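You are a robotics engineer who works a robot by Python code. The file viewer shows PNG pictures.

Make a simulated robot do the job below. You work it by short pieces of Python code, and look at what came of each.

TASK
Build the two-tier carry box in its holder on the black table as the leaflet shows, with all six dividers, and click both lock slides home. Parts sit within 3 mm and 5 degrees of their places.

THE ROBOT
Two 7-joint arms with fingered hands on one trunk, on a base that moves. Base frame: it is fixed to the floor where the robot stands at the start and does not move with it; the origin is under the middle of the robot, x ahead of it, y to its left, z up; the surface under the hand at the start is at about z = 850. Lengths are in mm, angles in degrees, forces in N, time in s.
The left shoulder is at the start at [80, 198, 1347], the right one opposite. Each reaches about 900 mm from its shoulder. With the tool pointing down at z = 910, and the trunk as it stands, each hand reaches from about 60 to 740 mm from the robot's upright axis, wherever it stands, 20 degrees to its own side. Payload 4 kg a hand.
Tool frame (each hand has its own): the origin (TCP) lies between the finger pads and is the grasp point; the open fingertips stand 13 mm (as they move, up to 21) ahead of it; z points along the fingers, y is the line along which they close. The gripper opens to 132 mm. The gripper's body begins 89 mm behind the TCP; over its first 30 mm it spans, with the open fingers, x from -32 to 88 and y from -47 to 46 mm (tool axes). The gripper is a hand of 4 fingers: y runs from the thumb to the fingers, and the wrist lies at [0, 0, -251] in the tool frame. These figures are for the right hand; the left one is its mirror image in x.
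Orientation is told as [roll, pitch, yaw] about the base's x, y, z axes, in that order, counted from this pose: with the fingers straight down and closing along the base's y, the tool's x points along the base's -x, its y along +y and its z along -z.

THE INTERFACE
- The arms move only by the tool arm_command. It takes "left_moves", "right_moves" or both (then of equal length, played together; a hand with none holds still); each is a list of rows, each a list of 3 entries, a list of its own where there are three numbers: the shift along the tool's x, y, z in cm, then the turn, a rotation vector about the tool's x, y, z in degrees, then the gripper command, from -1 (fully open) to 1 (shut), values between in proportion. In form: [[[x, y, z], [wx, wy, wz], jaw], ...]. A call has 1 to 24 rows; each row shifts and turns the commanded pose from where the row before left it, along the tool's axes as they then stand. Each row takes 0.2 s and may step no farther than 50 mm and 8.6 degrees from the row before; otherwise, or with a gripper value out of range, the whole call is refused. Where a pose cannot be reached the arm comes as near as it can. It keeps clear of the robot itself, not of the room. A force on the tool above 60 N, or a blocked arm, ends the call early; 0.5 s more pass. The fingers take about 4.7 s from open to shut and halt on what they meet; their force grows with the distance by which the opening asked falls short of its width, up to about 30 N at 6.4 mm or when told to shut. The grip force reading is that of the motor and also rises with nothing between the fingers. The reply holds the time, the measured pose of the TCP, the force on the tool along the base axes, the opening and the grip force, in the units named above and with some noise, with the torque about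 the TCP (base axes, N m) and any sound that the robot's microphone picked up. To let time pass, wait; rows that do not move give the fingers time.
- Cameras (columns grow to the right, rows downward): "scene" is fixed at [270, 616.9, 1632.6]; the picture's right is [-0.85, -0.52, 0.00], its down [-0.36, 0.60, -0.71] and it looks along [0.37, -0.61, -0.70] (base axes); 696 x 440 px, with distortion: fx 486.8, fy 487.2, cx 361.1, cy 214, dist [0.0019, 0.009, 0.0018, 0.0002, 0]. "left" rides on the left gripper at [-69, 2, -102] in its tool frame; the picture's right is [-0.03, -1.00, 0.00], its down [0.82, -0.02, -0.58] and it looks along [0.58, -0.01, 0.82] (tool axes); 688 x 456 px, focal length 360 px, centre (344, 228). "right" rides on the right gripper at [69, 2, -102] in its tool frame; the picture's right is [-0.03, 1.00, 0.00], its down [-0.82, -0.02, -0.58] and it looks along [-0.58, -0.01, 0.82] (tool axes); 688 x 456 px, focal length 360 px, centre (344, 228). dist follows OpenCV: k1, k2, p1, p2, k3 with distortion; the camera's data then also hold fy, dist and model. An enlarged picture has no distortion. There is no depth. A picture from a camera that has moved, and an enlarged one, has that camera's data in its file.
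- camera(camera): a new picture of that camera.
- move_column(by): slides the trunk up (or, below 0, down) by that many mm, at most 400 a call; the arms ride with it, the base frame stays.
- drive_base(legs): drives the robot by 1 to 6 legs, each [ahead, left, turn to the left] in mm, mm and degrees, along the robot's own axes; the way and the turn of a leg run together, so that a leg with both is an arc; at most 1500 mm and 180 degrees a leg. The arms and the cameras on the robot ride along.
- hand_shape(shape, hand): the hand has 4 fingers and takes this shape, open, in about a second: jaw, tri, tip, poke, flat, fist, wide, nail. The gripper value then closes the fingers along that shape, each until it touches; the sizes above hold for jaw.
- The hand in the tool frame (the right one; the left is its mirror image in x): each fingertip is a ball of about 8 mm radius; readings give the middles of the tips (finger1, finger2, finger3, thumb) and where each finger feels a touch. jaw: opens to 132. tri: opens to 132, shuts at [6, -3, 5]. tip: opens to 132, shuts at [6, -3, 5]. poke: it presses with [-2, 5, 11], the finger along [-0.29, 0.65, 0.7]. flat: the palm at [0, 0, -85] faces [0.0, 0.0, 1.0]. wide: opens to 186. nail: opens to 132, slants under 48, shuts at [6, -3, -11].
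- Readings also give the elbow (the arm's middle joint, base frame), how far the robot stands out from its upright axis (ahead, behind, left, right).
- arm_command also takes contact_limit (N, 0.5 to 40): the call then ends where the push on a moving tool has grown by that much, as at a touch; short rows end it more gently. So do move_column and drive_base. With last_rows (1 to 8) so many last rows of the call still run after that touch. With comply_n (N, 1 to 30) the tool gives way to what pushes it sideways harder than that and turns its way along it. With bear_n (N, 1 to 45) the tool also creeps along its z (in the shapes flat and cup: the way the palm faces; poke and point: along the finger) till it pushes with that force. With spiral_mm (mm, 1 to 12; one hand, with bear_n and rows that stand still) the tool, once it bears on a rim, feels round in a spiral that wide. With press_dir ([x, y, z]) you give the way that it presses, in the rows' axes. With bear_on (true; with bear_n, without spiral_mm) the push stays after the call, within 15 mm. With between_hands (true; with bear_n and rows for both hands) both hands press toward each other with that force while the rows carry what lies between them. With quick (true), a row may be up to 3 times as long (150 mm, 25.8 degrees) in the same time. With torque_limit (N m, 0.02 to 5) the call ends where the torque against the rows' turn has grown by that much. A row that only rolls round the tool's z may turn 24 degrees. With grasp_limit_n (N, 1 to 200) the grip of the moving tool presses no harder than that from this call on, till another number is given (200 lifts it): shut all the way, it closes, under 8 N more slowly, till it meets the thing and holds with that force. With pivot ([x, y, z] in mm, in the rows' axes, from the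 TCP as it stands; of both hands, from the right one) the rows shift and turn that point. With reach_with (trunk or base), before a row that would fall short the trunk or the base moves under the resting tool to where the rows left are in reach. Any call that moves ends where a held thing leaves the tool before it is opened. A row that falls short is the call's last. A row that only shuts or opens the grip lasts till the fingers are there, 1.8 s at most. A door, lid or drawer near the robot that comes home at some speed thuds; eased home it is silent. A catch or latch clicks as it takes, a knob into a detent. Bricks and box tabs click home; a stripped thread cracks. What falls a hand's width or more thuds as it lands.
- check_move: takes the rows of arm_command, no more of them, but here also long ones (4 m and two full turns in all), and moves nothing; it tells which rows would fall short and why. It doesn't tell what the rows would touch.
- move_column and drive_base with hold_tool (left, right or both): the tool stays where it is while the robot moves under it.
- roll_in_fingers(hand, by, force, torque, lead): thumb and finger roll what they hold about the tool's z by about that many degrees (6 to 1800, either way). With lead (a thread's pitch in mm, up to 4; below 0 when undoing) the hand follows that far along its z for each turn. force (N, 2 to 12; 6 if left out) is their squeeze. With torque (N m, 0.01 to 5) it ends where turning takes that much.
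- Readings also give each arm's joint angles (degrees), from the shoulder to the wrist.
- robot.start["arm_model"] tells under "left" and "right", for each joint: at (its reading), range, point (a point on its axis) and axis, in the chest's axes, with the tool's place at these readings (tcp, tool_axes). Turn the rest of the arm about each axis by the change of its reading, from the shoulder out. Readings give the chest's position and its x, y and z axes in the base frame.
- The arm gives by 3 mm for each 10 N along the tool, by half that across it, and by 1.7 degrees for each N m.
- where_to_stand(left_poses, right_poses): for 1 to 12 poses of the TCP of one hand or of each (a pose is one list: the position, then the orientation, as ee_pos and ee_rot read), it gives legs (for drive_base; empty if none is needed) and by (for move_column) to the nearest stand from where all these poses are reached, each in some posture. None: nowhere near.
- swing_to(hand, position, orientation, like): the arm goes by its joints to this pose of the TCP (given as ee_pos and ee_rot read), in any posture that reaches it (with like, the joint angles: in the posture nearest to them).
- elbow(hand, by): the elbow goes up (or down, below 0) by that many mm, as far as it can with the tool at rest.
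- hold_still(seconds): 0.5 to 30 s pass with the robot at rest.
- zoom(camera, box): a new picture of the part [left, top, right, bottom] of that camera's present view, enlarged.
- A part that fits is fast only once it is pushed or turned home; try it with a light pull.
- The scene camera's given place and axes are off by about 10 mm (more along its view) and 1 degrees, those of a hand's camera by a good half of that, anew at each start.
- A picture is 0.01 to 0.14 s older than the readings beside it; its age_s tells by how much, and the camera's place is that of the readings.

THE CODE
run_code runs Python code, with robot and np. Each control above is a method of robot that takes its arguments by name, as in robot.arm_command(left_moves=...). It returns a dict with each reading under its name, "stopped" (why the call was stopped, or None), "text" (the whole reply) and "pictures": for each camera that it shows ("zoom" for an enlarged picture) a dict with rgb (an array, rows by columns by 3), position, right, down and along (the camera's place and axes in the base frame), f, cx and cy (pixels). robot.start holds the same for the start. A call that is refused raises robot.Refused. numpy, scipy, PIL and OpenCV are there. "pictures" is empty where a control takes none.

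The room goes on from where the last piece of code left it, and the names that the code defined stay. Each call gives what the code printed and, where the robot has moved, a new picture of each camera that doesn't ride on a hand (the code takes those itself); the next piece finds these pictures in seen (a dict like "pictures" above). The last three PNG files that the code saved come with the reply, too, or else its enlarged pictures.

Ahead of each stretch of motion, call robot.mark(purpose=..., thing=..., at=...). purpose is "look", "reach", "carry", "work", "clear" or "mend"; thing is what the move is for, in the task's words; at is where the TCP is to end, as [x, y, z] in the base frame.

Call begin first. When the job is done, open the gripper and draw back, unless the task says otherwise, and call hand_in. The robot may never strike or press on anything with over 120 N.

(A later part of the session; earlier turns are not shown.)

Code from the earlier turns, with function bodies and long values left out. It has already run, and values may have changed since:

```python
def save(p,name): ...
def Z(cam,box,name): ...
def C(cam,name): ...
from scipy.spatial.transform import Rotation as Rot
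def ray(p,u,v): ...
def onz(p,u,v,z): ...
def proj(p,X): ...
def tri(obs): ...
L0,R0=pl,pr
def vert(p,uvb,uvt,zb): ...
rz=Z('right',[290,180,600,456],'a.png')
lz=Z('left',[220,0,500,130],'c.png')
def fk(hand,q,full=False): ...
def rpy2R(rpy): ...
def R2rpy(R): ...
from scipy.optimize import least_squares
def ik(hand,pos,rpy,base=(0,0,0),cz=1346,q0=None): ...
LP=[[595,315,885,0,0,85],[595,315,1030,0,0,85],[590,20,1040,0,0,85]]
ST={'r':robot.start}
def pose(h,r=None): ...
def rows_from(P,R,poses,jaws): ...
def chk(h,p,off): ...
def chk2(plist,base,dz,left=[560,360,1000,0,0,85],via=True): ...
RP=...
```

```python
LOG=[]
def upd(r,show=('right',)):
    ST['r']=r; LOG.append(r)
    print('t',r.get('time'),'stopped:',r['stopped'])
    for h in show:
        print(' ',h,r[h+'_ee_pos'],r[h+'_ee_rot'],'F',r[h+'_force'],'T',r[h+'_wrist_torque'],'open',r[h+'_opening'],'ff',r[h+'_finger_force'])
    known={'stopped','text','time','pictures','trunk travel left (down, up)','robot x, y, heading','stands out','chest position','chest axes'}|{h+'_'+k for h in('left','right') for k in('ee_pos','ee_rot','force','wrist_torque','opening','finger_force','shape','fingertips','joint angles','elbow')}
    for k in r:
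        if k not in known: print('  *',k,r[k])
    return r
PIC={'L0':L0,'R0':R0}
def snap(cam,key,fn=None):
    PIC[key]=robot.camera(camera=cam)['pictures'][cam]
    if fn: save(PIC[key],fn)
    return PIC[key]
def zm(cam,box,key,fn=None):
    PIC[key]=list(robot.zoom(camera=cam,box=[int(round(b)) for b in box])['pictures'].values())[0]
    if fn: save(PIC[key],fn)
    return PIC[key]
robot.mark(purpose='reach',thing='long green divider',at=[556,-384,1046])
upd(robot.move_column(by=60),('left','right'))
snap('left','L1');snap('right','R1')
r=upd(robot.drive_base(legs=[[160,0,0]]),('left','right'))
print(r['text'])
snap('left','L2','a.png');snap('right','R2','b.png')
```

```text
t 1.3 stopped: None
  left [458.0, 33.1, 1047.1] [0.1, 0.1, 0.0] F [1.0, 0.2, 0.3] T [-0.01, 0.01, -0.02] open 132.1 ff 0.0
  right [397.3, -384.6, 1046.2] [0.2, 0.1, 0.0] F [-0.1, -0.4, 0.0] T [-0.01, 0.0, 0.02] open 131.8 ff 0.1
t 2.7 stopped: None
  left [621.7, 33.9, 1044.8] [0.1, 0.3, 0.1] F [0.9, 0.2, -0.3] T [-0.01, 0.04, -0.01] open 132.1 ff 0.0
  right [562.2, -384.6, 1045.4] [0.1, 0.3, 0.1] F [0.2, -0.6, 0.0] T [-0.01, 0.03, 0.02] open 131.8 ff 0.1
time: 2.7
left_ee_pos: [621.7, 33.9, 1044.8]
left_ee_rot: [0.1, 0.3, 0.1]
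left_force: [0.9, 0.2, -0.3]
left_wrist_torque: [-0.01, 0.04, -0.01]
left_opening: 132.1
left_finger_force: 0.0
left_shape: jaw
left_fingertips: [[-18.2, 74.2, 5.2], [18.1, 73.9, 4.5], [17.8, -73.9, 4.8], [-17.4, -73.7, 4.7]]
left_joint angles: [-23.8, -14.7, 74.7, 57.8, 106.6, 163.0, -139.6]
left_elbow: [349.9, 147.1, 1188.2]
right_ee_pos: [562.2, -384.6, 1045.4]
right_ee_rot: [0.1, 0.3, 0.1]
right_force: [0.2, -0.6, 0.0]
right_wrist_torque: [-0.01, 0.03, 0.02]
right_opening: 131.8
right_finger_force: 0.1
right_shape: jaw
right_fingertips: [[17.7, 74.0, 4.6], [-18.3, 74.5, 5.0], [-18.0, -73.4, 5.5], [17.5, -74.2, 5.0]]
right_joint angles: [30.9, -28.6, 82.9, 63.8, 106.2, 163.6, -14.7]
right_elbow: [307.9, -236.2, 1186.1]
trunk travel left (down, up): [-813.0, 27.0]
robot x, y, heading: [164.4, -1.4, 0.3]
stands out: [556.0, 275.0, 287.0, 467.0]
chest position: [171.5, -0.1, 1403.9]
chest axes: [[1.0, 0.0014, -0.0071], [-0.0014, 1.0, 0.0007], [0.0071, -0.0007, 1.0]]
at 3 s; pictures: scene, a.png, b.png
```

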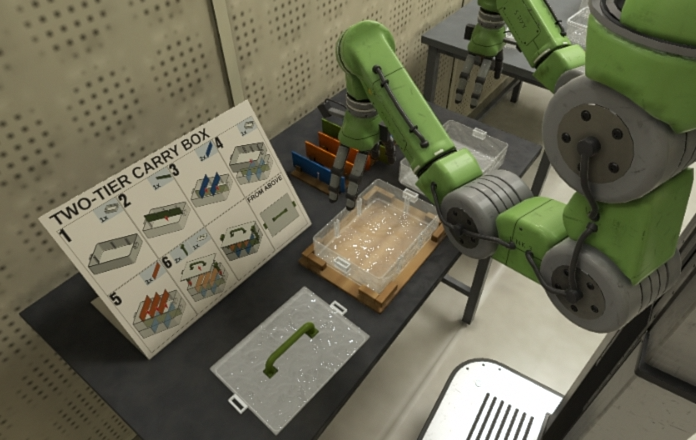

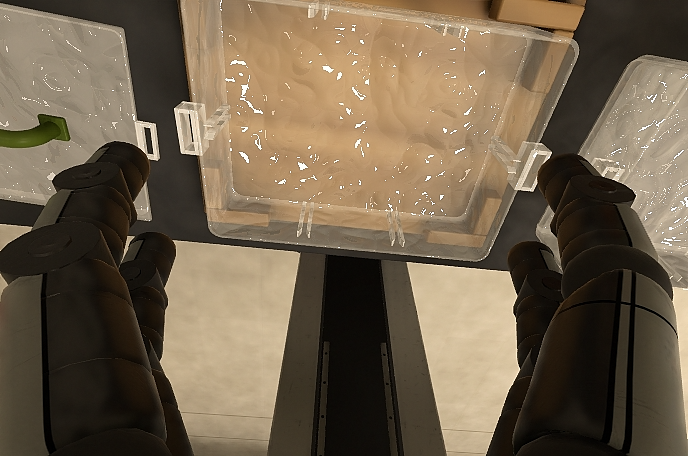

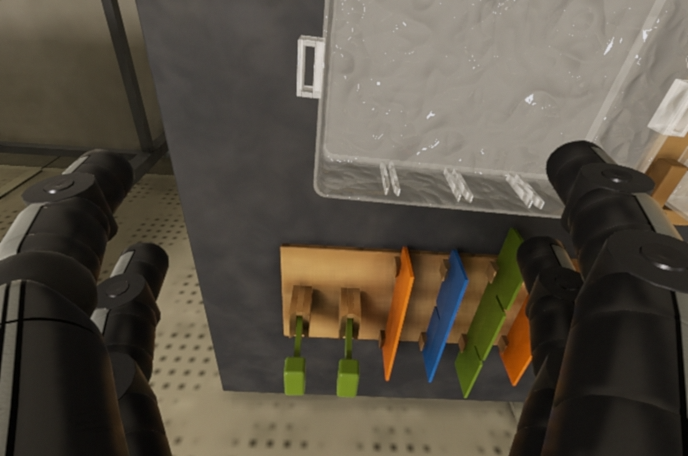

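```python
for i in range(3):
    r=upd(robot.hold_still(seconds=0.5),('left','right')); print(r['chest position'],r['chest axes'][2],r['robot x, y, heading'],r['right_joint angles'])
    p=snap('right','R2b'); print(p['position'],p['along'].tolist())
snap('left','L2b')
zm('left',[150,70,290,170],'L2_a','a.png')
zm('left',[450,110,590,210],'L2_b','b.png')
zm('right',[260,215,550,410],'R2_a','c.png')
```

```text
t 3.2 stopped: None
  left [618.9, 34.1, 1045.4] [0.0, 0.1, 0.1] F [-0.1, 0.5, 0.2] T [0.02, 0.02, 0.0] open 132.1 ff 0.0
  right [558.5, -384.3, 1046.2] [0.1, 0.1, 0.1] F [-0.3, 0.2, 0.1] T [0.06, 0.02, 0.01] open 131.8 ff 0.0
  * left_mean force [-0.43, -0.25, 0.17]
  * right_mean force [-0.23, -0.26, -0.17]
[163.5, -1.8, 1404.4] [0.0014, -0.0008, 1.0] [164.2, -2.8, 0.1] [30.5, -27.5, 82.3, 63.2, 106.2, 163.5, -14.3]
[ 488.9 -383.  1147.3] [0.5757, -0.013, -0.8176]
t 3.8 stopped: None
  left [617.2, 33.2, 1047.6] [0.0, 0.0, 0.1] F [0.0, -0.8, -0.5] T [-0.01, -0.04, -0.03] open 132.1 ff 0.1
  right [556.9, -383.1, 1046.9] [0.1, 0.0, 0.1] F [-0.7, 0.2, 0.6] T [-0.02, 0.01, -0.02] open 131.8 ff 0.0
  * left_mean force [-0.3, -0.42, 0.35]
  * right_mean force [0.12, 0.39, 0.02]
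[161.6, -1.0, 1403.3] [0.0005, -0.0007, 1.0] [164.5, -2.8, 0.1] [30.6, -27.9, 82.5, 63.4, 106.2, 163.5, -14.5]
[ 486.5 -383.4 1148.2] [0.5782, -0.0128, -0.8158]
t 4.3 stopped: None
  left [620.1, 32.5, 1045.6] [0.0, 0.1, 0.1] F [0.1, 0.4, 0.2] T [-0.02, 0.0, -0.01] open 132.1 ff 0.0
  right [558.2, -384.2, 1046.8] [0.1, 0.1, 0.1] F [-0.2, -0.2, -0.1] T [0.03, -0.01, -0.03] open 131.8 ff 0.0
  * left_mean force [0.07, 0.19, 0.07]
  * right_mean force [-0.23, -0.06, -0.05]
[165.0, -1.6, 1403.6] [0.002, -0.0008, 1.0] [164.5, -2.8, 0.1] [30.6, -27.8, 82.4, 63.4, 106.2, 163.5, -14.5]
[ 489.6 -382.  1146.6] [0.5765, -0.0129, -0.817]
at 4 s; pictures: scene, a.png, b.png, c.png
```

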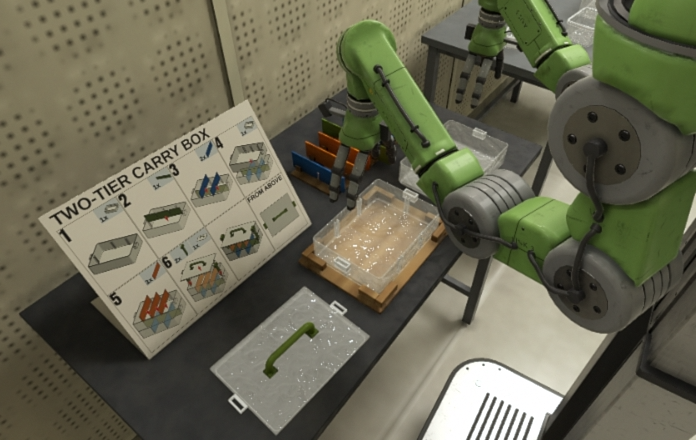

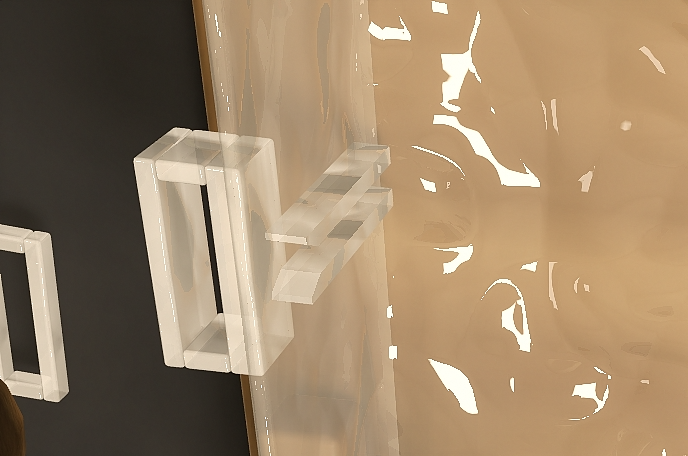

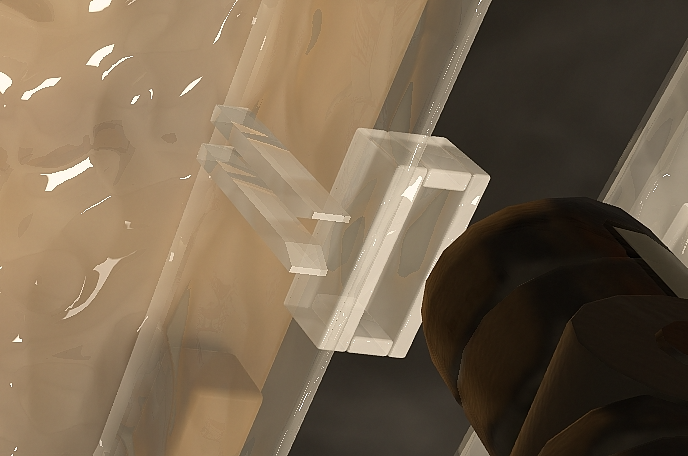

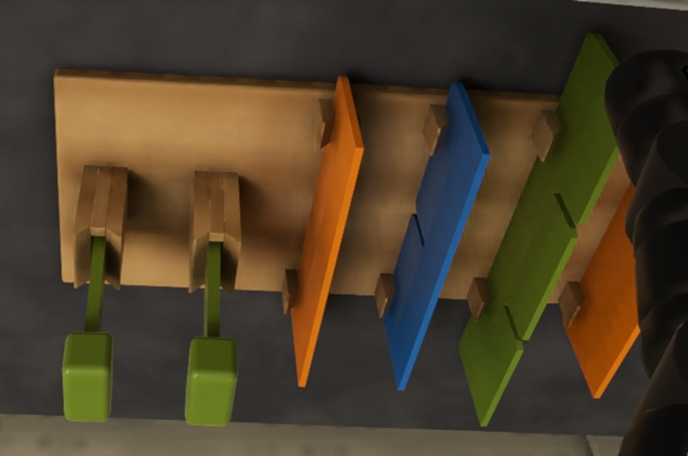

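```python
zm('left',[280,180,420,270],'L2_c','a.png')
zm('left',[290,0,490,100],'L2_d','b.png')
zm('right',[280,20,570,225],'R2_b','c.png')
zm('left',[0,90,170,200],'L2_e')
zm('scene',[385,105,525,205],'S_up')
zm('scene',[295,170,455,315],'S_low')
zm('right',[270,20,370,110],'R2_c')
zm('right',[365,140,555,230],'R2_d')
```

```text
at 4 s; pictures: a.png, b.png, c.png
```

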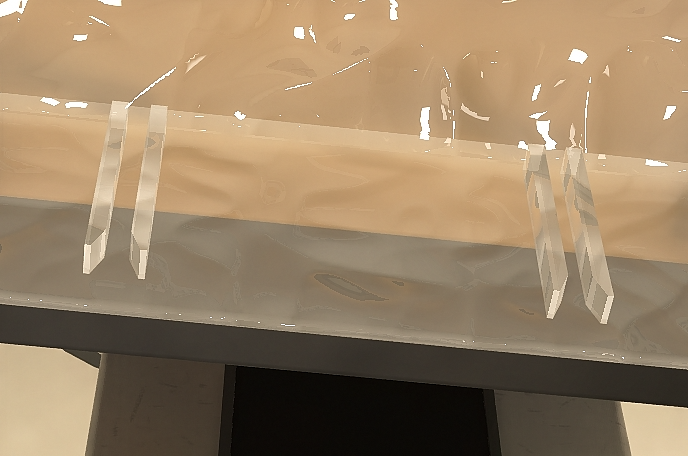

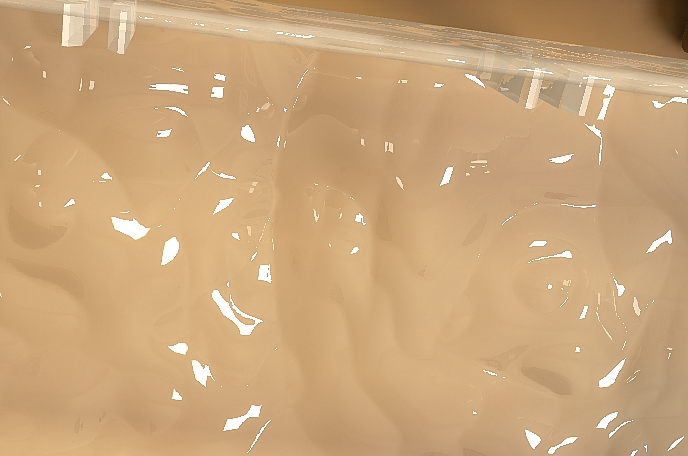

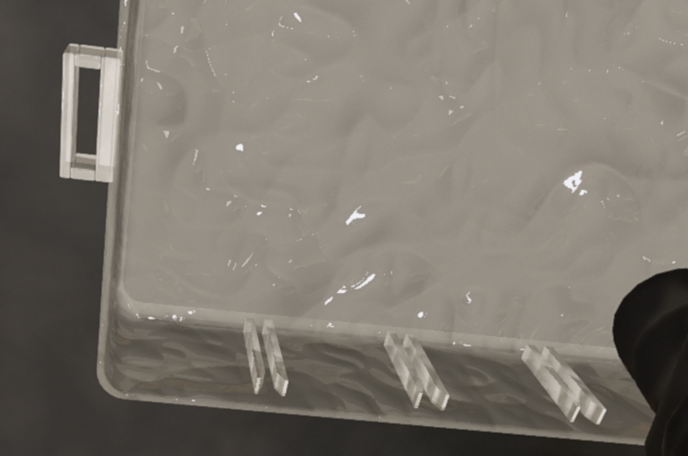

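```python
p=PIC['R2_a']
print('o3 near top',tri([(p,360,149),(rz,283,421)]),'bottom',tri([(p,342,77),(rz,273,353)]))
print('b2 near top',tri([(p,487,154),(rz,361,423)]))
print('rack corner',tri([(p,55,76),(rz,91,348)]))
for z in (905,910):
  for nm,a,b in [('o3',(360,149),(302,386)),('b2',(487,154),(401,389)),('g notch',(577,232),(523,345)),('g',(577,232),(484,424))]:
    A=onz(p,*a,z);B=onz(p,*b,z);print(z,nm,A,B,(A+B)/2,np.linalg.norm(A-B).round(1),np.degrees(np.arctan2(*(B-A)[[1,0]])).round(2))
# near ribs: inner end of top strips
for a,b in [((106,8),(87,246)),((159,12),(143,251)),((551,68),(558,290)),((600,74),(611,295))]:
    print(tri([(lz,*a),(PIC['L2_c'],*b)]))
for z in (905,910):
    print(z)
    print([onz(PIC['L2_a'],*uv,z) for uv in [(307,241),(314,300)]],[onz(PIC['L2_b'],*uv,z) for uv in [(313,215),(290,268)]])
    print([onz(PIC['L2_c'],*uv,z) for uv in [(87,246),(143,251),(558,290),(611,295)]],[onz(PIC['L2_d'],*uv,z) for uv in [(66,46),(121,53),(530,108),(581,115)]])
save(PIC['S_up'],'a.png');save(PIC['L2_e'],'b.png')
```

```text
o3 near top (array([ 712.8, -327.1,  910.7]), [0.4862438163416438, 0.48624381634158304]) bottom (array([ 712.7, -327.6,  866.7]), [0.2080579323953535, 0.20805793239518172])
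b2 near top (array([ 716. , -278.6,  911.1]), [0.6158640148061933, 0.6158640148061282])
rack corner (array([ 715. , -451.5,  859.5]), [0.8757240922014019, 0.875724092201587])
905 o3 [ 718.2 -325.3  905. ] [ 879.1 -340.5  905. ] [ 798.6 -332.9  905. ] 161.7 -5.41
905 b2 [ 722.  -275.3  905. ] [ 882.9 -290.7  905. ] [ 802.5 -283.   905. ] 161.6 -5.46
905 g notch [ 768.1 -229.4  905. ] [ 847.4 -236.6  905. ] [ 807.8 -233.   905. ] 79.6 -5.17
905 g [ 768.1 -229.4  905. ] [ 916.2 -243.5  905. ] [ 842.2 -236.5  905. ] 148.7 -5.42
910 o3 [ 713.4 -326.4  910. ] [ 871.  -341.4  910. ] [ 792.2 -333.9  910. ] 158.3 -5.41
910 b2 [ 717.2 -277.5  910. ] [ 874.8 -292.5  910. ] [ 796. -285.  910.] 158.3 -5.46
910 g notch [ 762.4 -232.6  910. ] [ 840.  -239.6  910. ] [ 801.2 -236.1  910. ] 78.0 -5.17
910 g [ 762.4 -232.6  910. ] [ 907.4 -246.3  910. ] [ 834.9 -239.5  910. ] 145.6 -5.42
(array([515.4,  68.6, 907.6]), [0.1907394639882281, 0.1907394639883601])
(array([515.1,  59.3, 908.2]), [0.1514917216441323, 0.15149172164415686])
(array([508.1, -11.1, 907.1]), [0.10895779052116861, 0.10895779052118568])
(array([507.4, -20.2, 907.2]), [0.06903061753527645, 0.0690306175352983])
905
[array([601.3, 124. , 905. ]), array([592.1, 124.6, 905. ])] [array([582. , -90.4, 905. ]), array([572.7, -89.5, 905. ])]
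[array([513.5,  69.2, 905. ]), array([512.8,  59.7, 905. ]), array([506.6, -11.4, 905. ]), array([505.8, -20.6, 905. ])] [array([668.1,  55.2, 905. ]), array([667.3,  45.9, 905. ]), array([661. , -25.1, 905. ]), array([660.2, -34.2, 905. ])]
910
[array([603.1, 122.1, 910. ]), array([594. , 122.7, 910. ])] [array([584.2, -87.9, 910. ]), array([575.1, -86.9, 910. ])]
[array([517.1,  68.5, 910. ]), array([516.4,  59.2, 910. ]), array([510.3, -10.4, 910. ]), array([509.5, -19.5, 910. ])] [array([668.5,  54.8, 910. ]), array([667.7,  45.6, 910. ]), array([661.6, -23.9, 910. ]), array([660.7, -32.8, 910. ])]
at 4 s; pictures: a.png, b.png
```

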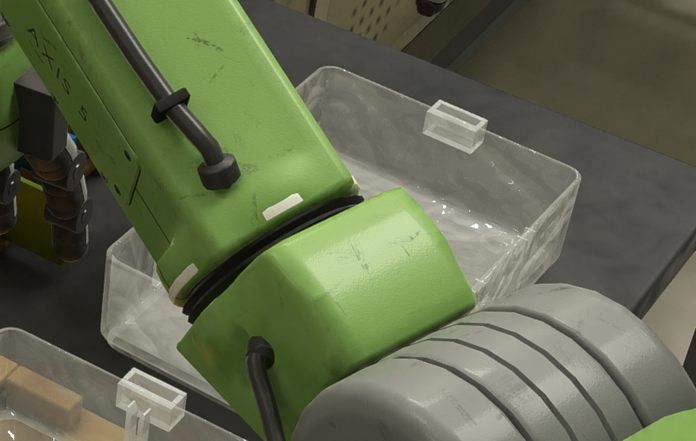

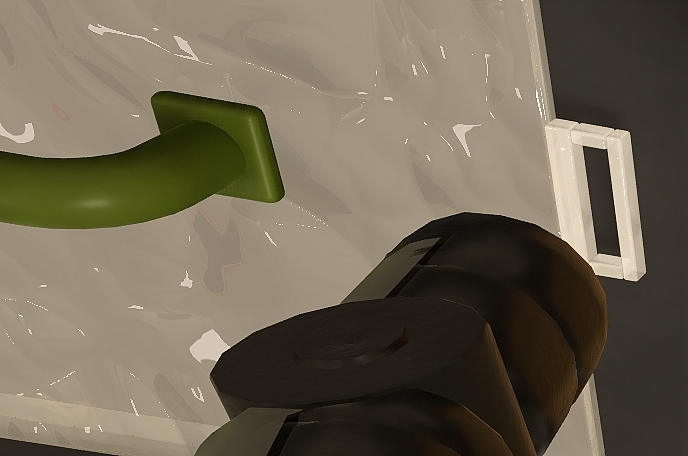

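```python
from scipy.spatial.transform import Slerp
def J(w,full=132.): return float(np.clip(1-2*w/full,-1,1))
JAW={'left':-1.,'right':-1.}
def curve(pts,rad=40):
    pts=[np.array(p,float) for p in pts]; out=[pts[0]]
    for i in range(1,len(pts)-1):
        a,b,c=pts[i-1],pts[i],pts[i+1]
        r=rad[i-1] if np.ndim(rad) else rad
        la,lc=np.linalg.norm(a-b),np.linalg.norm(c-b)
        p0=b+(a-b)/la*min(r,la*(0.5 if i>1 else 1)); p2=b+(c-b)/lc*min(r,lc*(0.5 if i<len(pts)-2 else 1))
        out+= [(1-t)**2*p0+2*t*(1-t)*b+t*t*p2 for t in np.linspace(0,1,15)]
    out.append(pts[-1]); out=np.array(out)
    s=np.r_[0,np.cumsum(np.linalg.norm(np.diff(out,axis=0),axis=1)+1e-9)]
    return out,s
def ease(t,a=0.25):
    t=np.clip(t,0,1); v=1/(1-a)
    return np.where(t<a,v*t*t/(2*a),np.where(t>1-a,1-v*(1-t)**2/(2*a),v*(t-a/2)))
def plan(h,pts,rot=None,jaw=None,n=None,rad=40,step=32,rwin=(0,1),start=None,ret=False):
    P,R=start or pose(h)
    R2=R if rot is None else (rpy2R(rot) if np.ndim(rot)==1 else rot)
    c,s=curve([P]+list(pts),rad); L=s[-1]
    ang=np.linalg.norm(Rot.from_matrix(R.T@R2).as_rotvec(degrees=True))
    if n is None: n=int(max(2,np.ceil(L*1.34/step),np.ceil(ang*1.2/8.3/(rwin[1]-rwin[0]))))
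    t=np.arange(1,n+1)/n; e=ease(t)*L
    Ps=np.stack([np.interp(e,s,c[:,k]) for k in range(3)],1)
    sl=Slerp([0,1],Rot.from_matrix([R,R2]))
    Rs=sl(np.clip(ease((t-rwin[0])/(rwin[1]-rwin[0]),0.15),0,1)).as_matrix()
    j=JAW[h] if jaw is None else jaw
    rows=rows_from(P,R,list(zip(Ps,Rs)),[j]*n if np.ndim(j)==0 else j)
    return (rows,Ps,Rs) if ret else rows
def run(left=None,right=None,check=True,**kw):
    a={}
    if left is not None:a['left_moves']=left
    if right is not None:a['right_moves']=right
    if check:
        t=robot.check_move(**a)['text']
        if 'fall short' in t: print(t); raise RuntimeError('would fall short')
    r=robot.arm_command(**a,**kw)
    if left is not None: JAW['left']=left[-1][2]
    if right is not None: JAW['right']=right[-1][2]
    return upd(r,[h for h in('left','right') if h+'_moves' in a])
print('lid loop',onz(PIC['L2_e'],598,200,857),'foot',onz(PIC['L2_e'],217,147,859))
robot.mark(purpose='reach',thing='long green divider',at=[801,-236,900])
run(left=plan('left',[[604,175,1046]],[0,0,42],n=9),right=plan('right',[[700,-280,1015]],[0,0,-4],J(24),n=9))
snap('left','L3','a.png');snap('right','R3','b.png')
```

```text
lid loop [569.6 198.2 857. ] foot [579.5 271.3 859. ]
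t 7.2 stopped: None
  left [602.4, 177.3, 1047.5] [0.2, 0.0, 42.1] F [-0.8, -0.5, -0.3] T [-0.01, 0.01, -0.01] open 132.1 ff 0.0
  right [700.0, -280.6, 1016.4] [0.1, 0.1, -4.2] F [-0.6, -0.2, 0.2] T [-0.02, -0.02, -0.01] open 23.1 ff 0.0
  * left joints allow a turn about the tool's z of [60.0, -290.0]
  * right joints allow a turn about the tool's z of [160.0, -210.0]
at 7 s; pictures: scene, a.png, b.png
```

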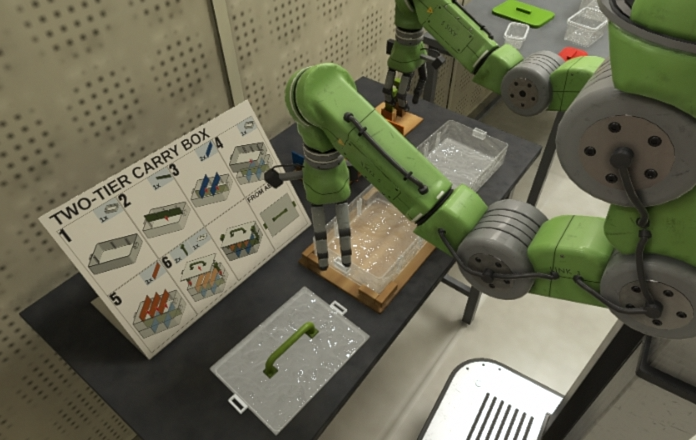

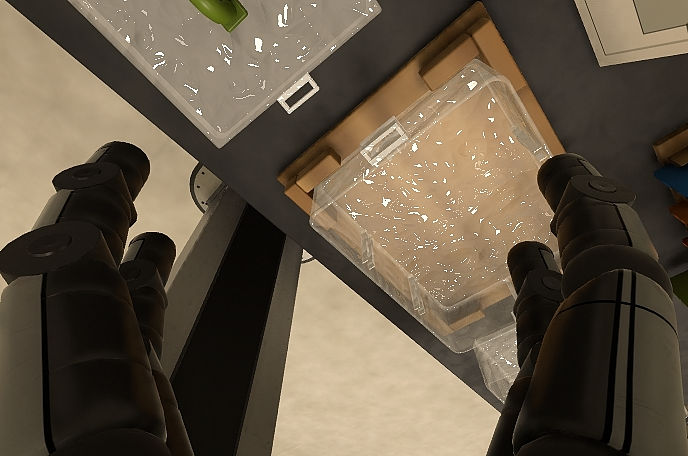

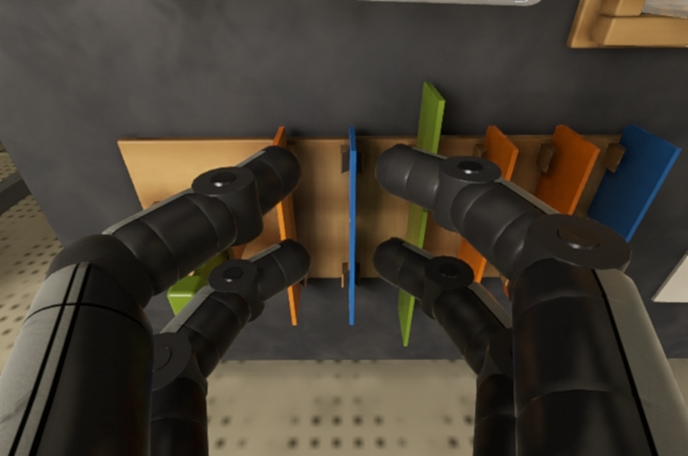

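```python
print(ST['r']['right_fingertips'])
zm('right',[260,70,470,210],'R3_a','a.png')
zm('right',[260,220,470,360],'R3_b','b.png')
zm('right',[470,100,688,245],'R3_c','c.png')
zm('right',[100,120,260,330],'R3_d')
zm('right',[540,0,688,100],'R3_e')
zm('left',[260,60,430,175],'L3_a')
zm('left',[320,220,470,320],'L3_b')
zm('scene',[395,110,525,205],'S_up2')
```

```text
[[17.7, 18.8, 4.5], [-18.3, 20.0, 4.9], [-18.2, -18.2, 4.7], [17.9, -19.9, 5.3]]
at 7 s; pictures: a.png, b.png, c.png
```

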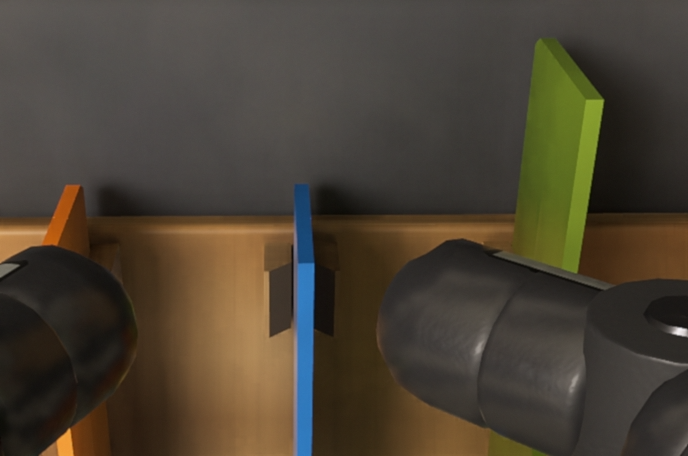

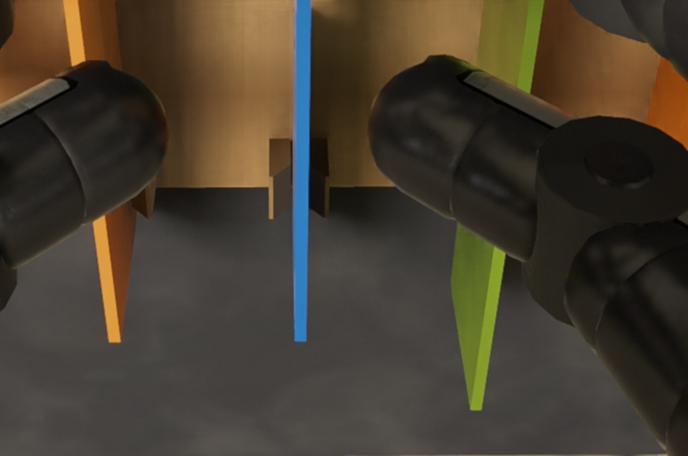

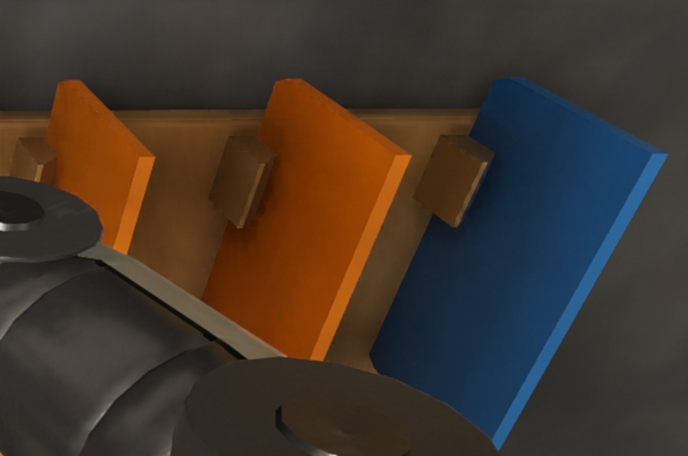

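```python
save(PIC['L3_a'],'a.png');save(PIC['L3_b'],'b.png');save(PIC['R3_e'],'c.png')
```

```text
at 7 s; pictures: a.png, b.png, c.png
```

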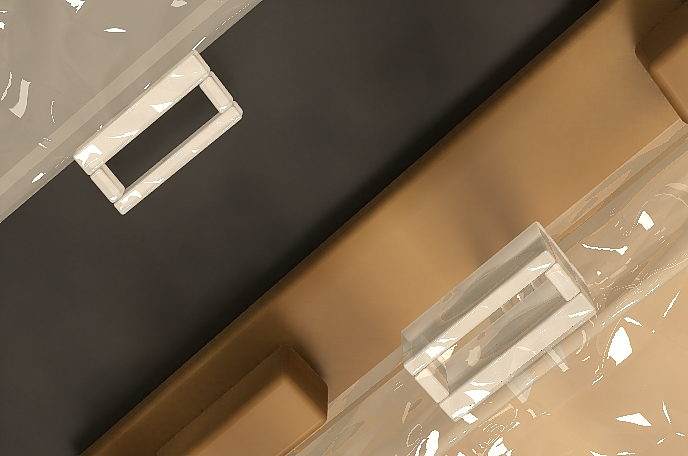

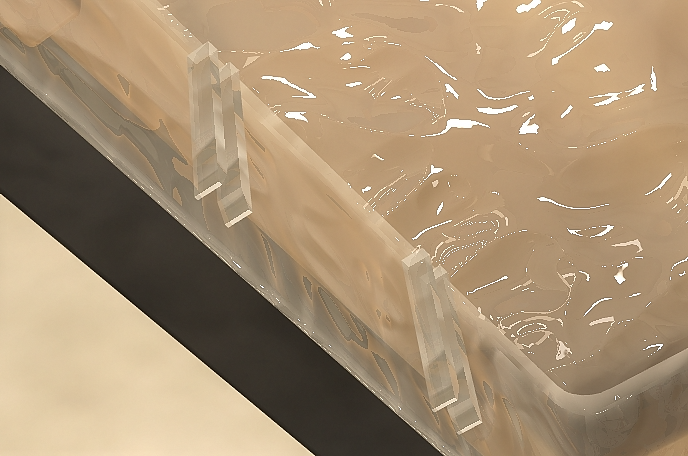

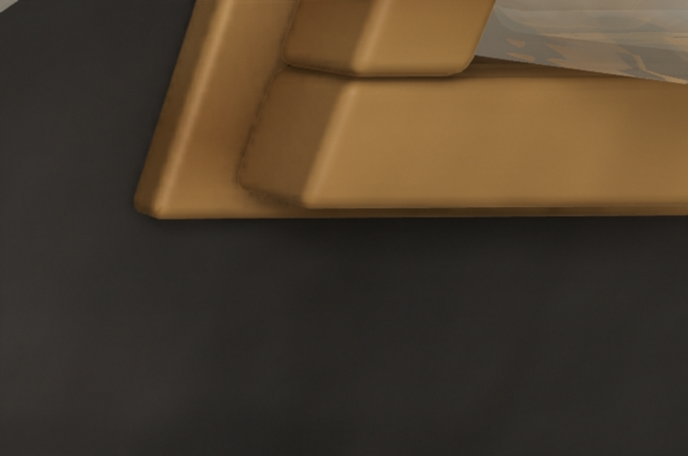

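```python
PIC['R0_a']=rz;PIC['L0_a']=lz
def camR(p): 
    M=np.array([p['right'],p['down'],p['along']]).T; U,_,V=np.linalg.svd(M); return U@V
MOUNT={}
for c,h,p,t in(('R','right',R0,[69,2,-102]),('L','left',L0,[-69,2,-102])):
    P,R=pose(h,robot.start); MOUNT[c]=(np.array(t,float),R.T@camR(p))
def stn(k): 
    s=k.split('_')[0]; return s
OBS={}   # name -> list of (pic,u,v)
def ob(pic,**kw):
    for n,uv in kw.items(): OBS[n]=[o for o in OBS.get(n,[]) if o[0]!=pic]+[(pic,*uv)]
TIP=[]
ft=ST['r']['right_fingertips']
for pic,c,pts in [('R3_a',ft[3],[(100,265),(120,283),(133,305),(138,330),(133,360),(120,385)]),('R3_a',ft[0],[(410,263),(390,285),(380,305),(377,330),(383,360),(397,382)]),
  ('R3_b',ft[2],[(140,83),(158,103),(167,130),(164,155),(155,178)]),('R3_b',ft[1],[(392,78),(375,100),(368,128),(372,155),(385,178)])]:
    for uv in pts: TIP.append((pic,np.array(c),*uv))
ob('R0_a',o3n=(283,421),b2n=(361,423))
ob('R2_a',o3n=(360,149),b2n=(487,154),o3f=(302,386),b2f=(401,389),gf=(484,425))
ob('R3_a',b2n=(307,263),gn=(594,100))
ob('R3_b',o3f=(114,342),b2f=(301,341),gf=(476,410))
ob('R3_c',o2n=(147,156),o1n=(403,155),b1n=(660,154))
ob('L0_a',n1=(106,8),n2=(159,12),n3=(551,68),n4=(600,74))
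ob('L2_c',n1=(87,246),n2=(143,251),n3=(558,290),n4=(611,295))
ob('L3_b',n1=(220,184),n2=(251,212),n3=(456,399),n4=(481,422))
ob('L2_a',l1=(307,241),l2=(314,301),lpA=(134,159),lpB=(163,366))
ob('L3_a',l1=(566,369),l2=(525,401),lpA=(549,250),lpB=(404,365),lidA=(243,113),lidB=(123,215))
ob('L2_e',lidA=(630,130),lidB=(645,274))
CAL={'R':np.zeros(6),'L':np.zeros(6),'S':np.zeros(6)}; SD={}; PT={}
def corr(k,cal=None,sd=None):
    p=dict(PIC[k]); cal=(cal or CAL)[k[0]]; d=(SD if sd is None else sd).get(stn(k),np.zeros(6))
    R=camR(p); pos=p['position']+R@cal[3:]+d[3:]
    R=Rot.from_rotvec(d[:3],degrees=True).as_matrix()@R@Rot.from_rotvec(cal[:3],degrees=True).as_matrix()
    p.update(position=pos,right=R[:,0],down=R[:,1],along=R[:,2]); return p
def toolcam(k,cal=None):
    p=dict(PIC[k]); cal=(cal or CAL)[k[0]]; t,R=MOUNT[k[0]]
    R2=R@Rot.from_rotvec(cal[:3],degrees=True).as_matrix()
    p.update(position=t+R@cal[3:],right=R2[:,0],down=R2[:,1],along=R2[:,2]); return p
SAMEZ=[['o3n','b2n','o3f','b2f','gf','gn','o2n','o1n','b1n'],['n1','n2','n3','n4','l1','l2'],['lpA','lpB'],['lidA','lidB']]
def BA(verbose=True):
    inz={n for g in SAMEZ for n in g}
    names=[n for n in OBS if len(OBS[n])>1 or n in inz]
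    pics=sorted({o[0] for n in names for o in OBS[n]}); sts=sorted({stn(k) for k in pics}-{'S'})
    X0=[PT[n] if n in PT else (tri([(corr(o[0]),*o[1:]) for o in OBS[n]])[0] if len(OBS[n])>1 else onz(corr(OBS[n][0][0]),*OBS[n][0][1:],908)) for n in names]
    x0=np.r_[CAL['R'],CAL['L'],CAL['S'],8,np.concatenate([SD.get(s,np.zeros(6)) for s in sts]),np.ravel(X0)]
    def unp(x):
        return {'R':x[:6],'L':x[6:12],'S':x[12:18]},x[18],{s:x[19+6*i:25+6*i] for i,s in enumerate(sts)},dict(zip(names,x[19+6*len(sts):].reshape(-1,3)))
    def f(x,rep=False):
        cal,rb,sd,X=unp(x); cp={k:corr(k,cal,sd) for k in pics}; res=[]
        for n in names:
            for k,u,v in OBS[n]:
                e=proj(cp[k],X[n])[0]-[u,v]; res+=list(e/1.5)
                if rep and np.abs(e).max()>3: print('  resid',n,k,e)
        for c in 'RL': res+=list(cal[c][:3]/0.5)+list(cal[c][3:]/4)
        res+=list(cal['S'][:3]/1)+list(cal['S'][3:]/12)
        for s in sts: res+=list(sd[s][:3]/0.06)+list(sd[s][3:]/(1.2 if s[1:] in('0','1') else 0.6))
        tc={k:toolcam(k,cal) for k in {t[0] for t in TIP}}
        for k,c,u,v in TIP:
            o,d=ray(tc[k],u,v); res.append((np.linalg.norm(np.cross(c-o,d))-rb)/0.6)
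        res.append((rb-8)/0.5)
        for g in SAMEZ:
            z=np.array([X[n][2] for n in g if n in X]); res+=list((z-z.mean())/0.2)
        return np.array(res)
    s=least_squares(f,x0,loss='soft_l1',f_scale=2,max_nfev=15); cal,rb,sd,X=unp(s.x); f(s.x,True)
    CAL.update(cal);SD.update(sd);PT.update(X)
    cov=np.sqrt(np.diag(np.linalg.inv(s.jac.T@s.jac)))
    with np.printoptions(precision=2):
        print('cost',s.cost,'rb',rb)
        for i,c in enumerate('RLS'): print(c,cal[c],'+-',cov[6*i:6*i+6])
        if verbose:
            for k in sts: print(k,sd[k])
    if verbose:
        for n in names: print(n,X[n],end='; ')
BA()
```

```text
resid o3n R2_a [0.5 5.1]
cost 30.37306915284253 rb 7.719364128827084
R [-0.72  0.19 -0.29  0.67 -3.82  2.9 ] +- [0.33 0.37 0.28 0.84 0.79 1.85]
L [ 0.16 -0.03  0.59 -0.82  0.77 -1.44] +- [0.21 0.27 0.38 2.05 3.04 3.61]
S [ 0.  0. -0.  0.  0.  0.] +- [ 1.  1.  1. 12. 12. 12.]
L0 [ 0.   -0.01  0.01  1.36  0.53  0.26]
L2 [-0.01  0.01  0.05  0.15 -0.52  0.11]
L3 [ 0.    0.   -0.07 -0.72  0.   -0.09]
R0 [-0.    0.    0.   -0.79  0.06 -1.79]
R2 [ 0.   -0.05 -0.03  0.4  -0.16  0.63]
R3 [-0.01  0.01  0.    0.16 -0.31  0.08]
o3n [ 720.9 -323.6  906. ]; b2n [ 721.8 -273.9  906. ]; o3f [ 881.3 -338.5  906. ]; b2f [ 885.4 -288.   906. ]; gf [ 919.8 -240.5  905.7]; gn [ 696.2 -221.8  906. ]; o2n [ 730.3 -174.3  905.9]; o1n [ 734.8 -124.5  905.9]; b1n [739.2 -74.4 905.9]; n1 [518.   68.8 910.4]; n2 [517.4  59.5 910.5]; n3 [510.1 -10.3 910.3]; n4 [509.2 -19.4 910.4]; l1 [604.6 122.  910.4]; l2 [595.3 122.8 910.3]; lpA [617.8 142.2 915.5]; lpB [586.7 145.6 915.5]; lidA [587.1 186.8 858.1]; lidB [555.5 192.1 858.2];
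at 7 s; pictures: none, as the robot has not moved
```

```python
robot.mark(purpose='reach',thing='long green divider',at=[808,-231,900])
run(left=plan('left',[[590,316,1046]],[0,0,81],n=8),right=plan('right',[[808,-231.2,975],[808,-231.2,930]],[0,0,-5],J(24),n=8))
snap('left','L4','a.png');snap('right','R4','b.png')
zm('right',[240,110,460,380],'R4_a','c.png')
```

```text
t 9.3 stopped: None
  left [588.6, 316.1, 1046.0] [-0.1, 0.1, 80.8] F [-0.5, -0.8, -0.5] T [0.0, 0.0, -0.02] open 132.1 ff 0.0
  right [808.2, -228.7, 929.5] [-0.3, 0.1, -4.7] F [-0.4, 0.2, 0.9] T [0.02, 0.03, -0.03] open 23.1 ff 0.0
  * left joints allow a turn about the tool's z of [80.0, -270.0]
  * right joints allow a turn about the tool's z of [120.0, -230.0]
at 9 s; pictures: scene, a.png, b.png, c.png
```

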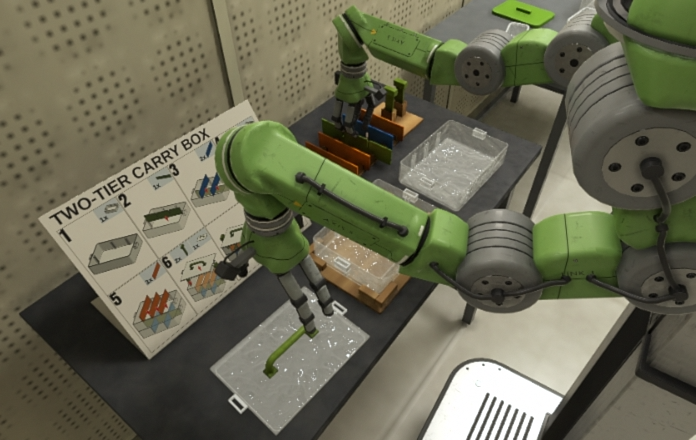

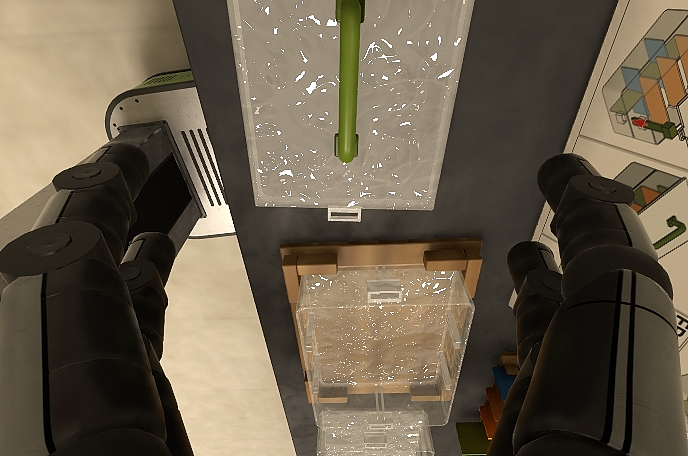

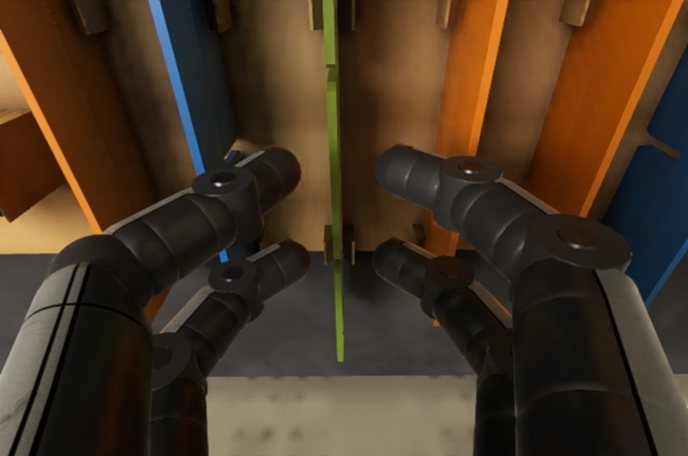

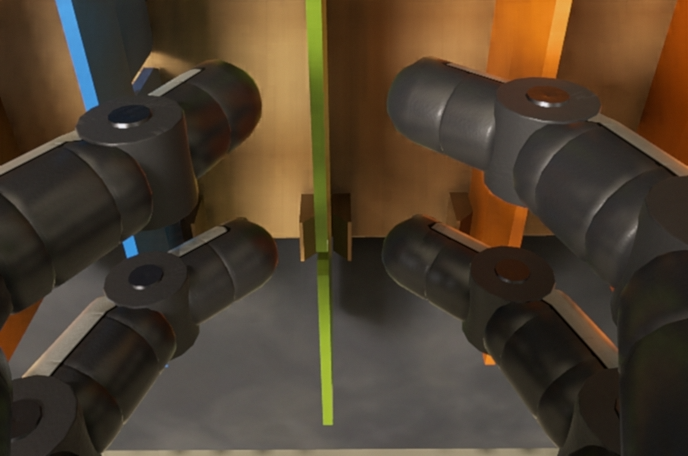

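```python
zm('left',[310,195,470,315],'L4_a','a.png')
zm('left',[320,365,440,456],'L4_b','b.png')
zm('right',[280,20,400,100],'R4_b','c.png')
zm('left',[280,0,420,180],'L4_c')
ob('R4_a',gf=(327.5,424.5))
BA()
```

```text
cost 20.833519026178568 rb 7.8561301070259475
R [-0.33  0.3  -0.39  0.48 -3.32  5.16] +- [0.24 0.32 0.27 0.73 0.61 1.9 ]
L [ 0.26  0.22  0.38 -2.99 -2.39 -1.66] +- [0.21 0.27 0.35 2.02 3.03 3.61]
S [-0.  0.  0. -0. -0. -0.] +- [ 1.  1.  1. 12. 12. 12.]
L0 [ 0.   -0.    0.01  0.42  0.15 -0.2 ]
L2 [ 0.    0.01  0.04  0.01 -0.09  0.05]
L3 [-0.   -0.02 -0.05 -0.12  0.05 -0.  ]
R0 [-0.    0.   -0.   -0.12 -0.08 -0.22]
R2 [ 0.01 -0.06 -0.02  0.51  0.02  0.74]
R3 [-0.02  0.04 -0.02 -0.54 -0.63 -0.63]
R4 [ 0.01 -0.    0.02  0.05  0.64 -0.02]
o3n [ 716.6 -323.6  905. ]; b2n [ 720.4 -274.2  905. ]; o3f [ 876.8 -337.4  905. ]; b2f [ 880.9 -287.7  905. ]; gf [ 914.7 -241.   905. ]; gn [ 695.1 -222.5  905. ]; o2n [ 728.7 -175.5  905. ]; o1n [ 733.  -126.1  905. ]; b1n [737.3 -76.6 905. ]; n1 [519.7  70.5 907. ]; n2 [519.1  61.2 907.1]; n3 [512.2  -9.1 906.9]; n4 [511.4 -18.3 907. ]; l1 [606.5 124.5 906.9]; l2 [597.2 125.2 906.9]; lpA [619.7 144.9 912.1]; lpB [588.4 148.2 912.1]; lidA [588.5 189.7 854. ]; lidB [556.7 194.8 854.1];
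at 9 s; pictures: a.png, b.png, c.png
```

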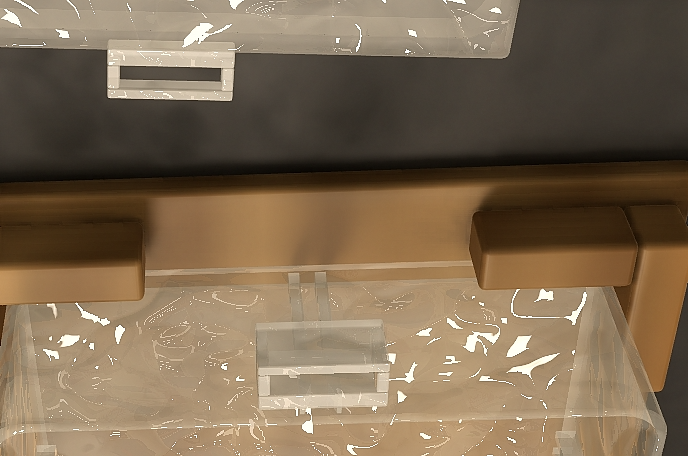

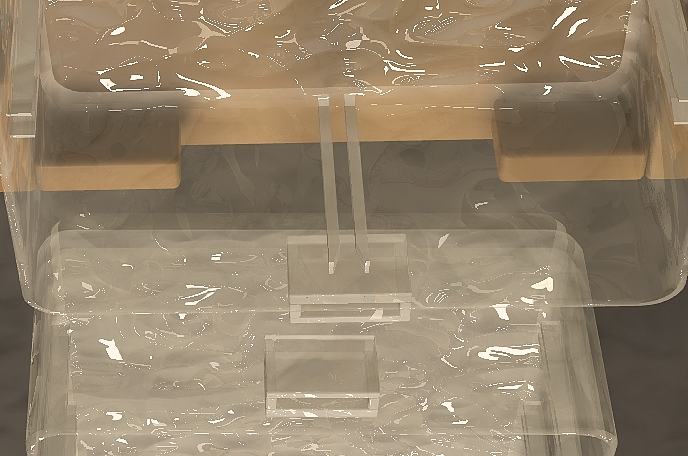

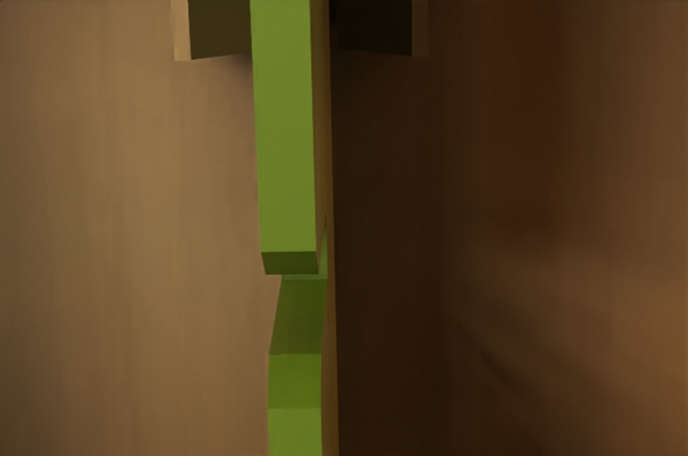

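```python
ob('L4_a',lidA=(232,101),lidB=(107,98),lpA=(390,362),lpB=(258,366),l1=(339,413),l2=(308,414))
ob('L4_b',r1=(367,261),r2=(331.5,262))
ob('L2_b',r1=(313,215),r2=(290,268))
ob('L2_d',f1=(66,46),f2=(121,53),f3=(530,108),f4=(581,115))
ob('R4_b',gk1=(289,251),gk2=(295,408))
SAMEZ[1]+=['r1','r2','f1','f2','f3','f4']; SAMEZ[0]+=['gk1','gk2']
BA()
print()
c=corr('R4_b'); print('thick',np.linalg.norm(onz(c,262,251,905)-onz(c,316,251,905)))
print('green c',(PT['gn']+PT['gf'])/2, np.degrees(np.arctan2(*(PT['gf']-PT['gn'])[[1,0]])))
P,R=pose('right'); print('in tool',[R.T@(PT[n]-P) for n in('gn','gk1','gk2','gf')])
```

```text
resid l2 L4_a [-4.2  0.9]
cost 32.41467856212874 rb 7.856113055673524
R [-0.33  0.3  -0.39  0.48 -3.32  5.16] +- [0.24 0.32 0.27 0.73 0.61 1.9 ]
L [ 0.09  0.26  0.32 -2.67 -1.56 -1.1 ] +- [0.11 0.23 0.32 1.84 2.87 3.51]
S [ 0. -0.  0.  0.  0.  0.] +- [ 1.  1.  1. 12. 12. 12.]
L0 [-0.   -0.01  0.01  0.88 -0.13  0.33]
L2 [ 0.02  0.01  0.06  0.14 -0.17  0.11]
L3 [-0.    0.01 -0.05 -0.82  0.17 -0.45]
L4 [ 0.01 -0.03 -0.02  0.34  0.03  0.23]
R0 [-0.    0.   -0.   -0.12 -0.08 -0.22]
R2 [ 0.01 -0.06 -0.02  0.51  0.02  0.74]
R3 [-0.02  0.04 -0.02 -0.54 -0.63 -0.63]
R4 [ 0.01 -0.    0.02  0.05  0.64 -0.02]
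o3n [ 716.6 -323.6  905. ]; b2n [ 720.4 -274.2  905. ]; o3f [ 876.8 -337.4  905. ]; b2f [ 880.9 -287.7  905. ]; gf [ 914.7 -241.   905. ]; gn [ 695.1 -222.5  905. ]; o2n [ 728.7 -175.5  905. ]; o1n [ 733.  -126.1  905. ]; b1n [737.3 -76.6 905. ]; n1 [518.7  69.7 908.3]; n2 [518.1  60.4 908.4]; n3 [511.2  -9.6 908.3]; n4 [510.4 -18.8 908.4]; l1 [605.1 123.7 908.3]; l2 [596.  124.4 908.3]; lpA [618.1 144.1 912.8]; lpB [586.8 147.4 912.8]; lidA [587.3 188.1 856.6]; lidB [555.5 193.2 856.7]; r1 [585.4 -88.1 908.4]; r2 [576.2 -87.1 908.4]; f1 [670.7  55.9 908.4]; f2 [670.   46.7 908.4]; f3 [663.6 -23.4 908.4]; f4 [662.8 -32.4 908.4]; gk1 [ 761.9 -228.3  905. ]; gk2 [ 770.1 -228.9  905. ]; 
thick 2.925672462477378
green c [ 804.9 -231.8  905. ] -4.810235998360353
in tool [array([113.2,  -3. ,  24.7]), array([46.2, -3.2, 24.6]), array([37.9, -3.2, 24.6]), array([-107.2,   -3.4,   24.3])]
at 9 s; pictures: none, as the robot has not moved
```

```python
def settle(n=2,hands=('right',)):
    rs=[robot.hold_still(seconds=0.5) for i in range(n)]
    r=dict(rs[-1])
    for h in('left','right'):
        for k in('_ee_pos','_ee_rot','_fingertips','_mean force'): r[h+k]=np.round(np.mean([x[h+k] for x in rs],0),2).tolist()
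    ST['r']=r; LOG.append(r)
    for h in hands: print('settled',h,r[h+'_ee_pos'],r[h+'_ee_rot'],'F',r[h+'_mean force'],[x[h+'_ee_pos'] for x in rs])
    return r
print([onz(toolcam(k),u,v,24.5) for k,u,v in OBS['gk1']+OBS['gk2']+OBS['gf'][-1:]])
settle(2,('left','right'))
zm('right',[280,20,400,100],'R5_b','c.png')
```

```text
[array([45.1, -2. , 24.5]), array([36.8, -2. , 24.5]), array([-109.5,   -2.4,   24.5])]
settled left [588.85, 316.2, 1045.85] [-0.2, 0.0, 80.75] F [0.01, -0.32, -0.12] [[588.9, 316.3, 1045.8], [588.8, 316.1, 1045.9]]
settled right [808.25, -228.65, 929.55] [-0.3, 0.0, -4.6] F [0.1, 0.21, -0.06] [[808.3, -228.6, 929.5], [808.2, -228.7, 929.6]]
at 10 s; pictures: scene, c.png
```

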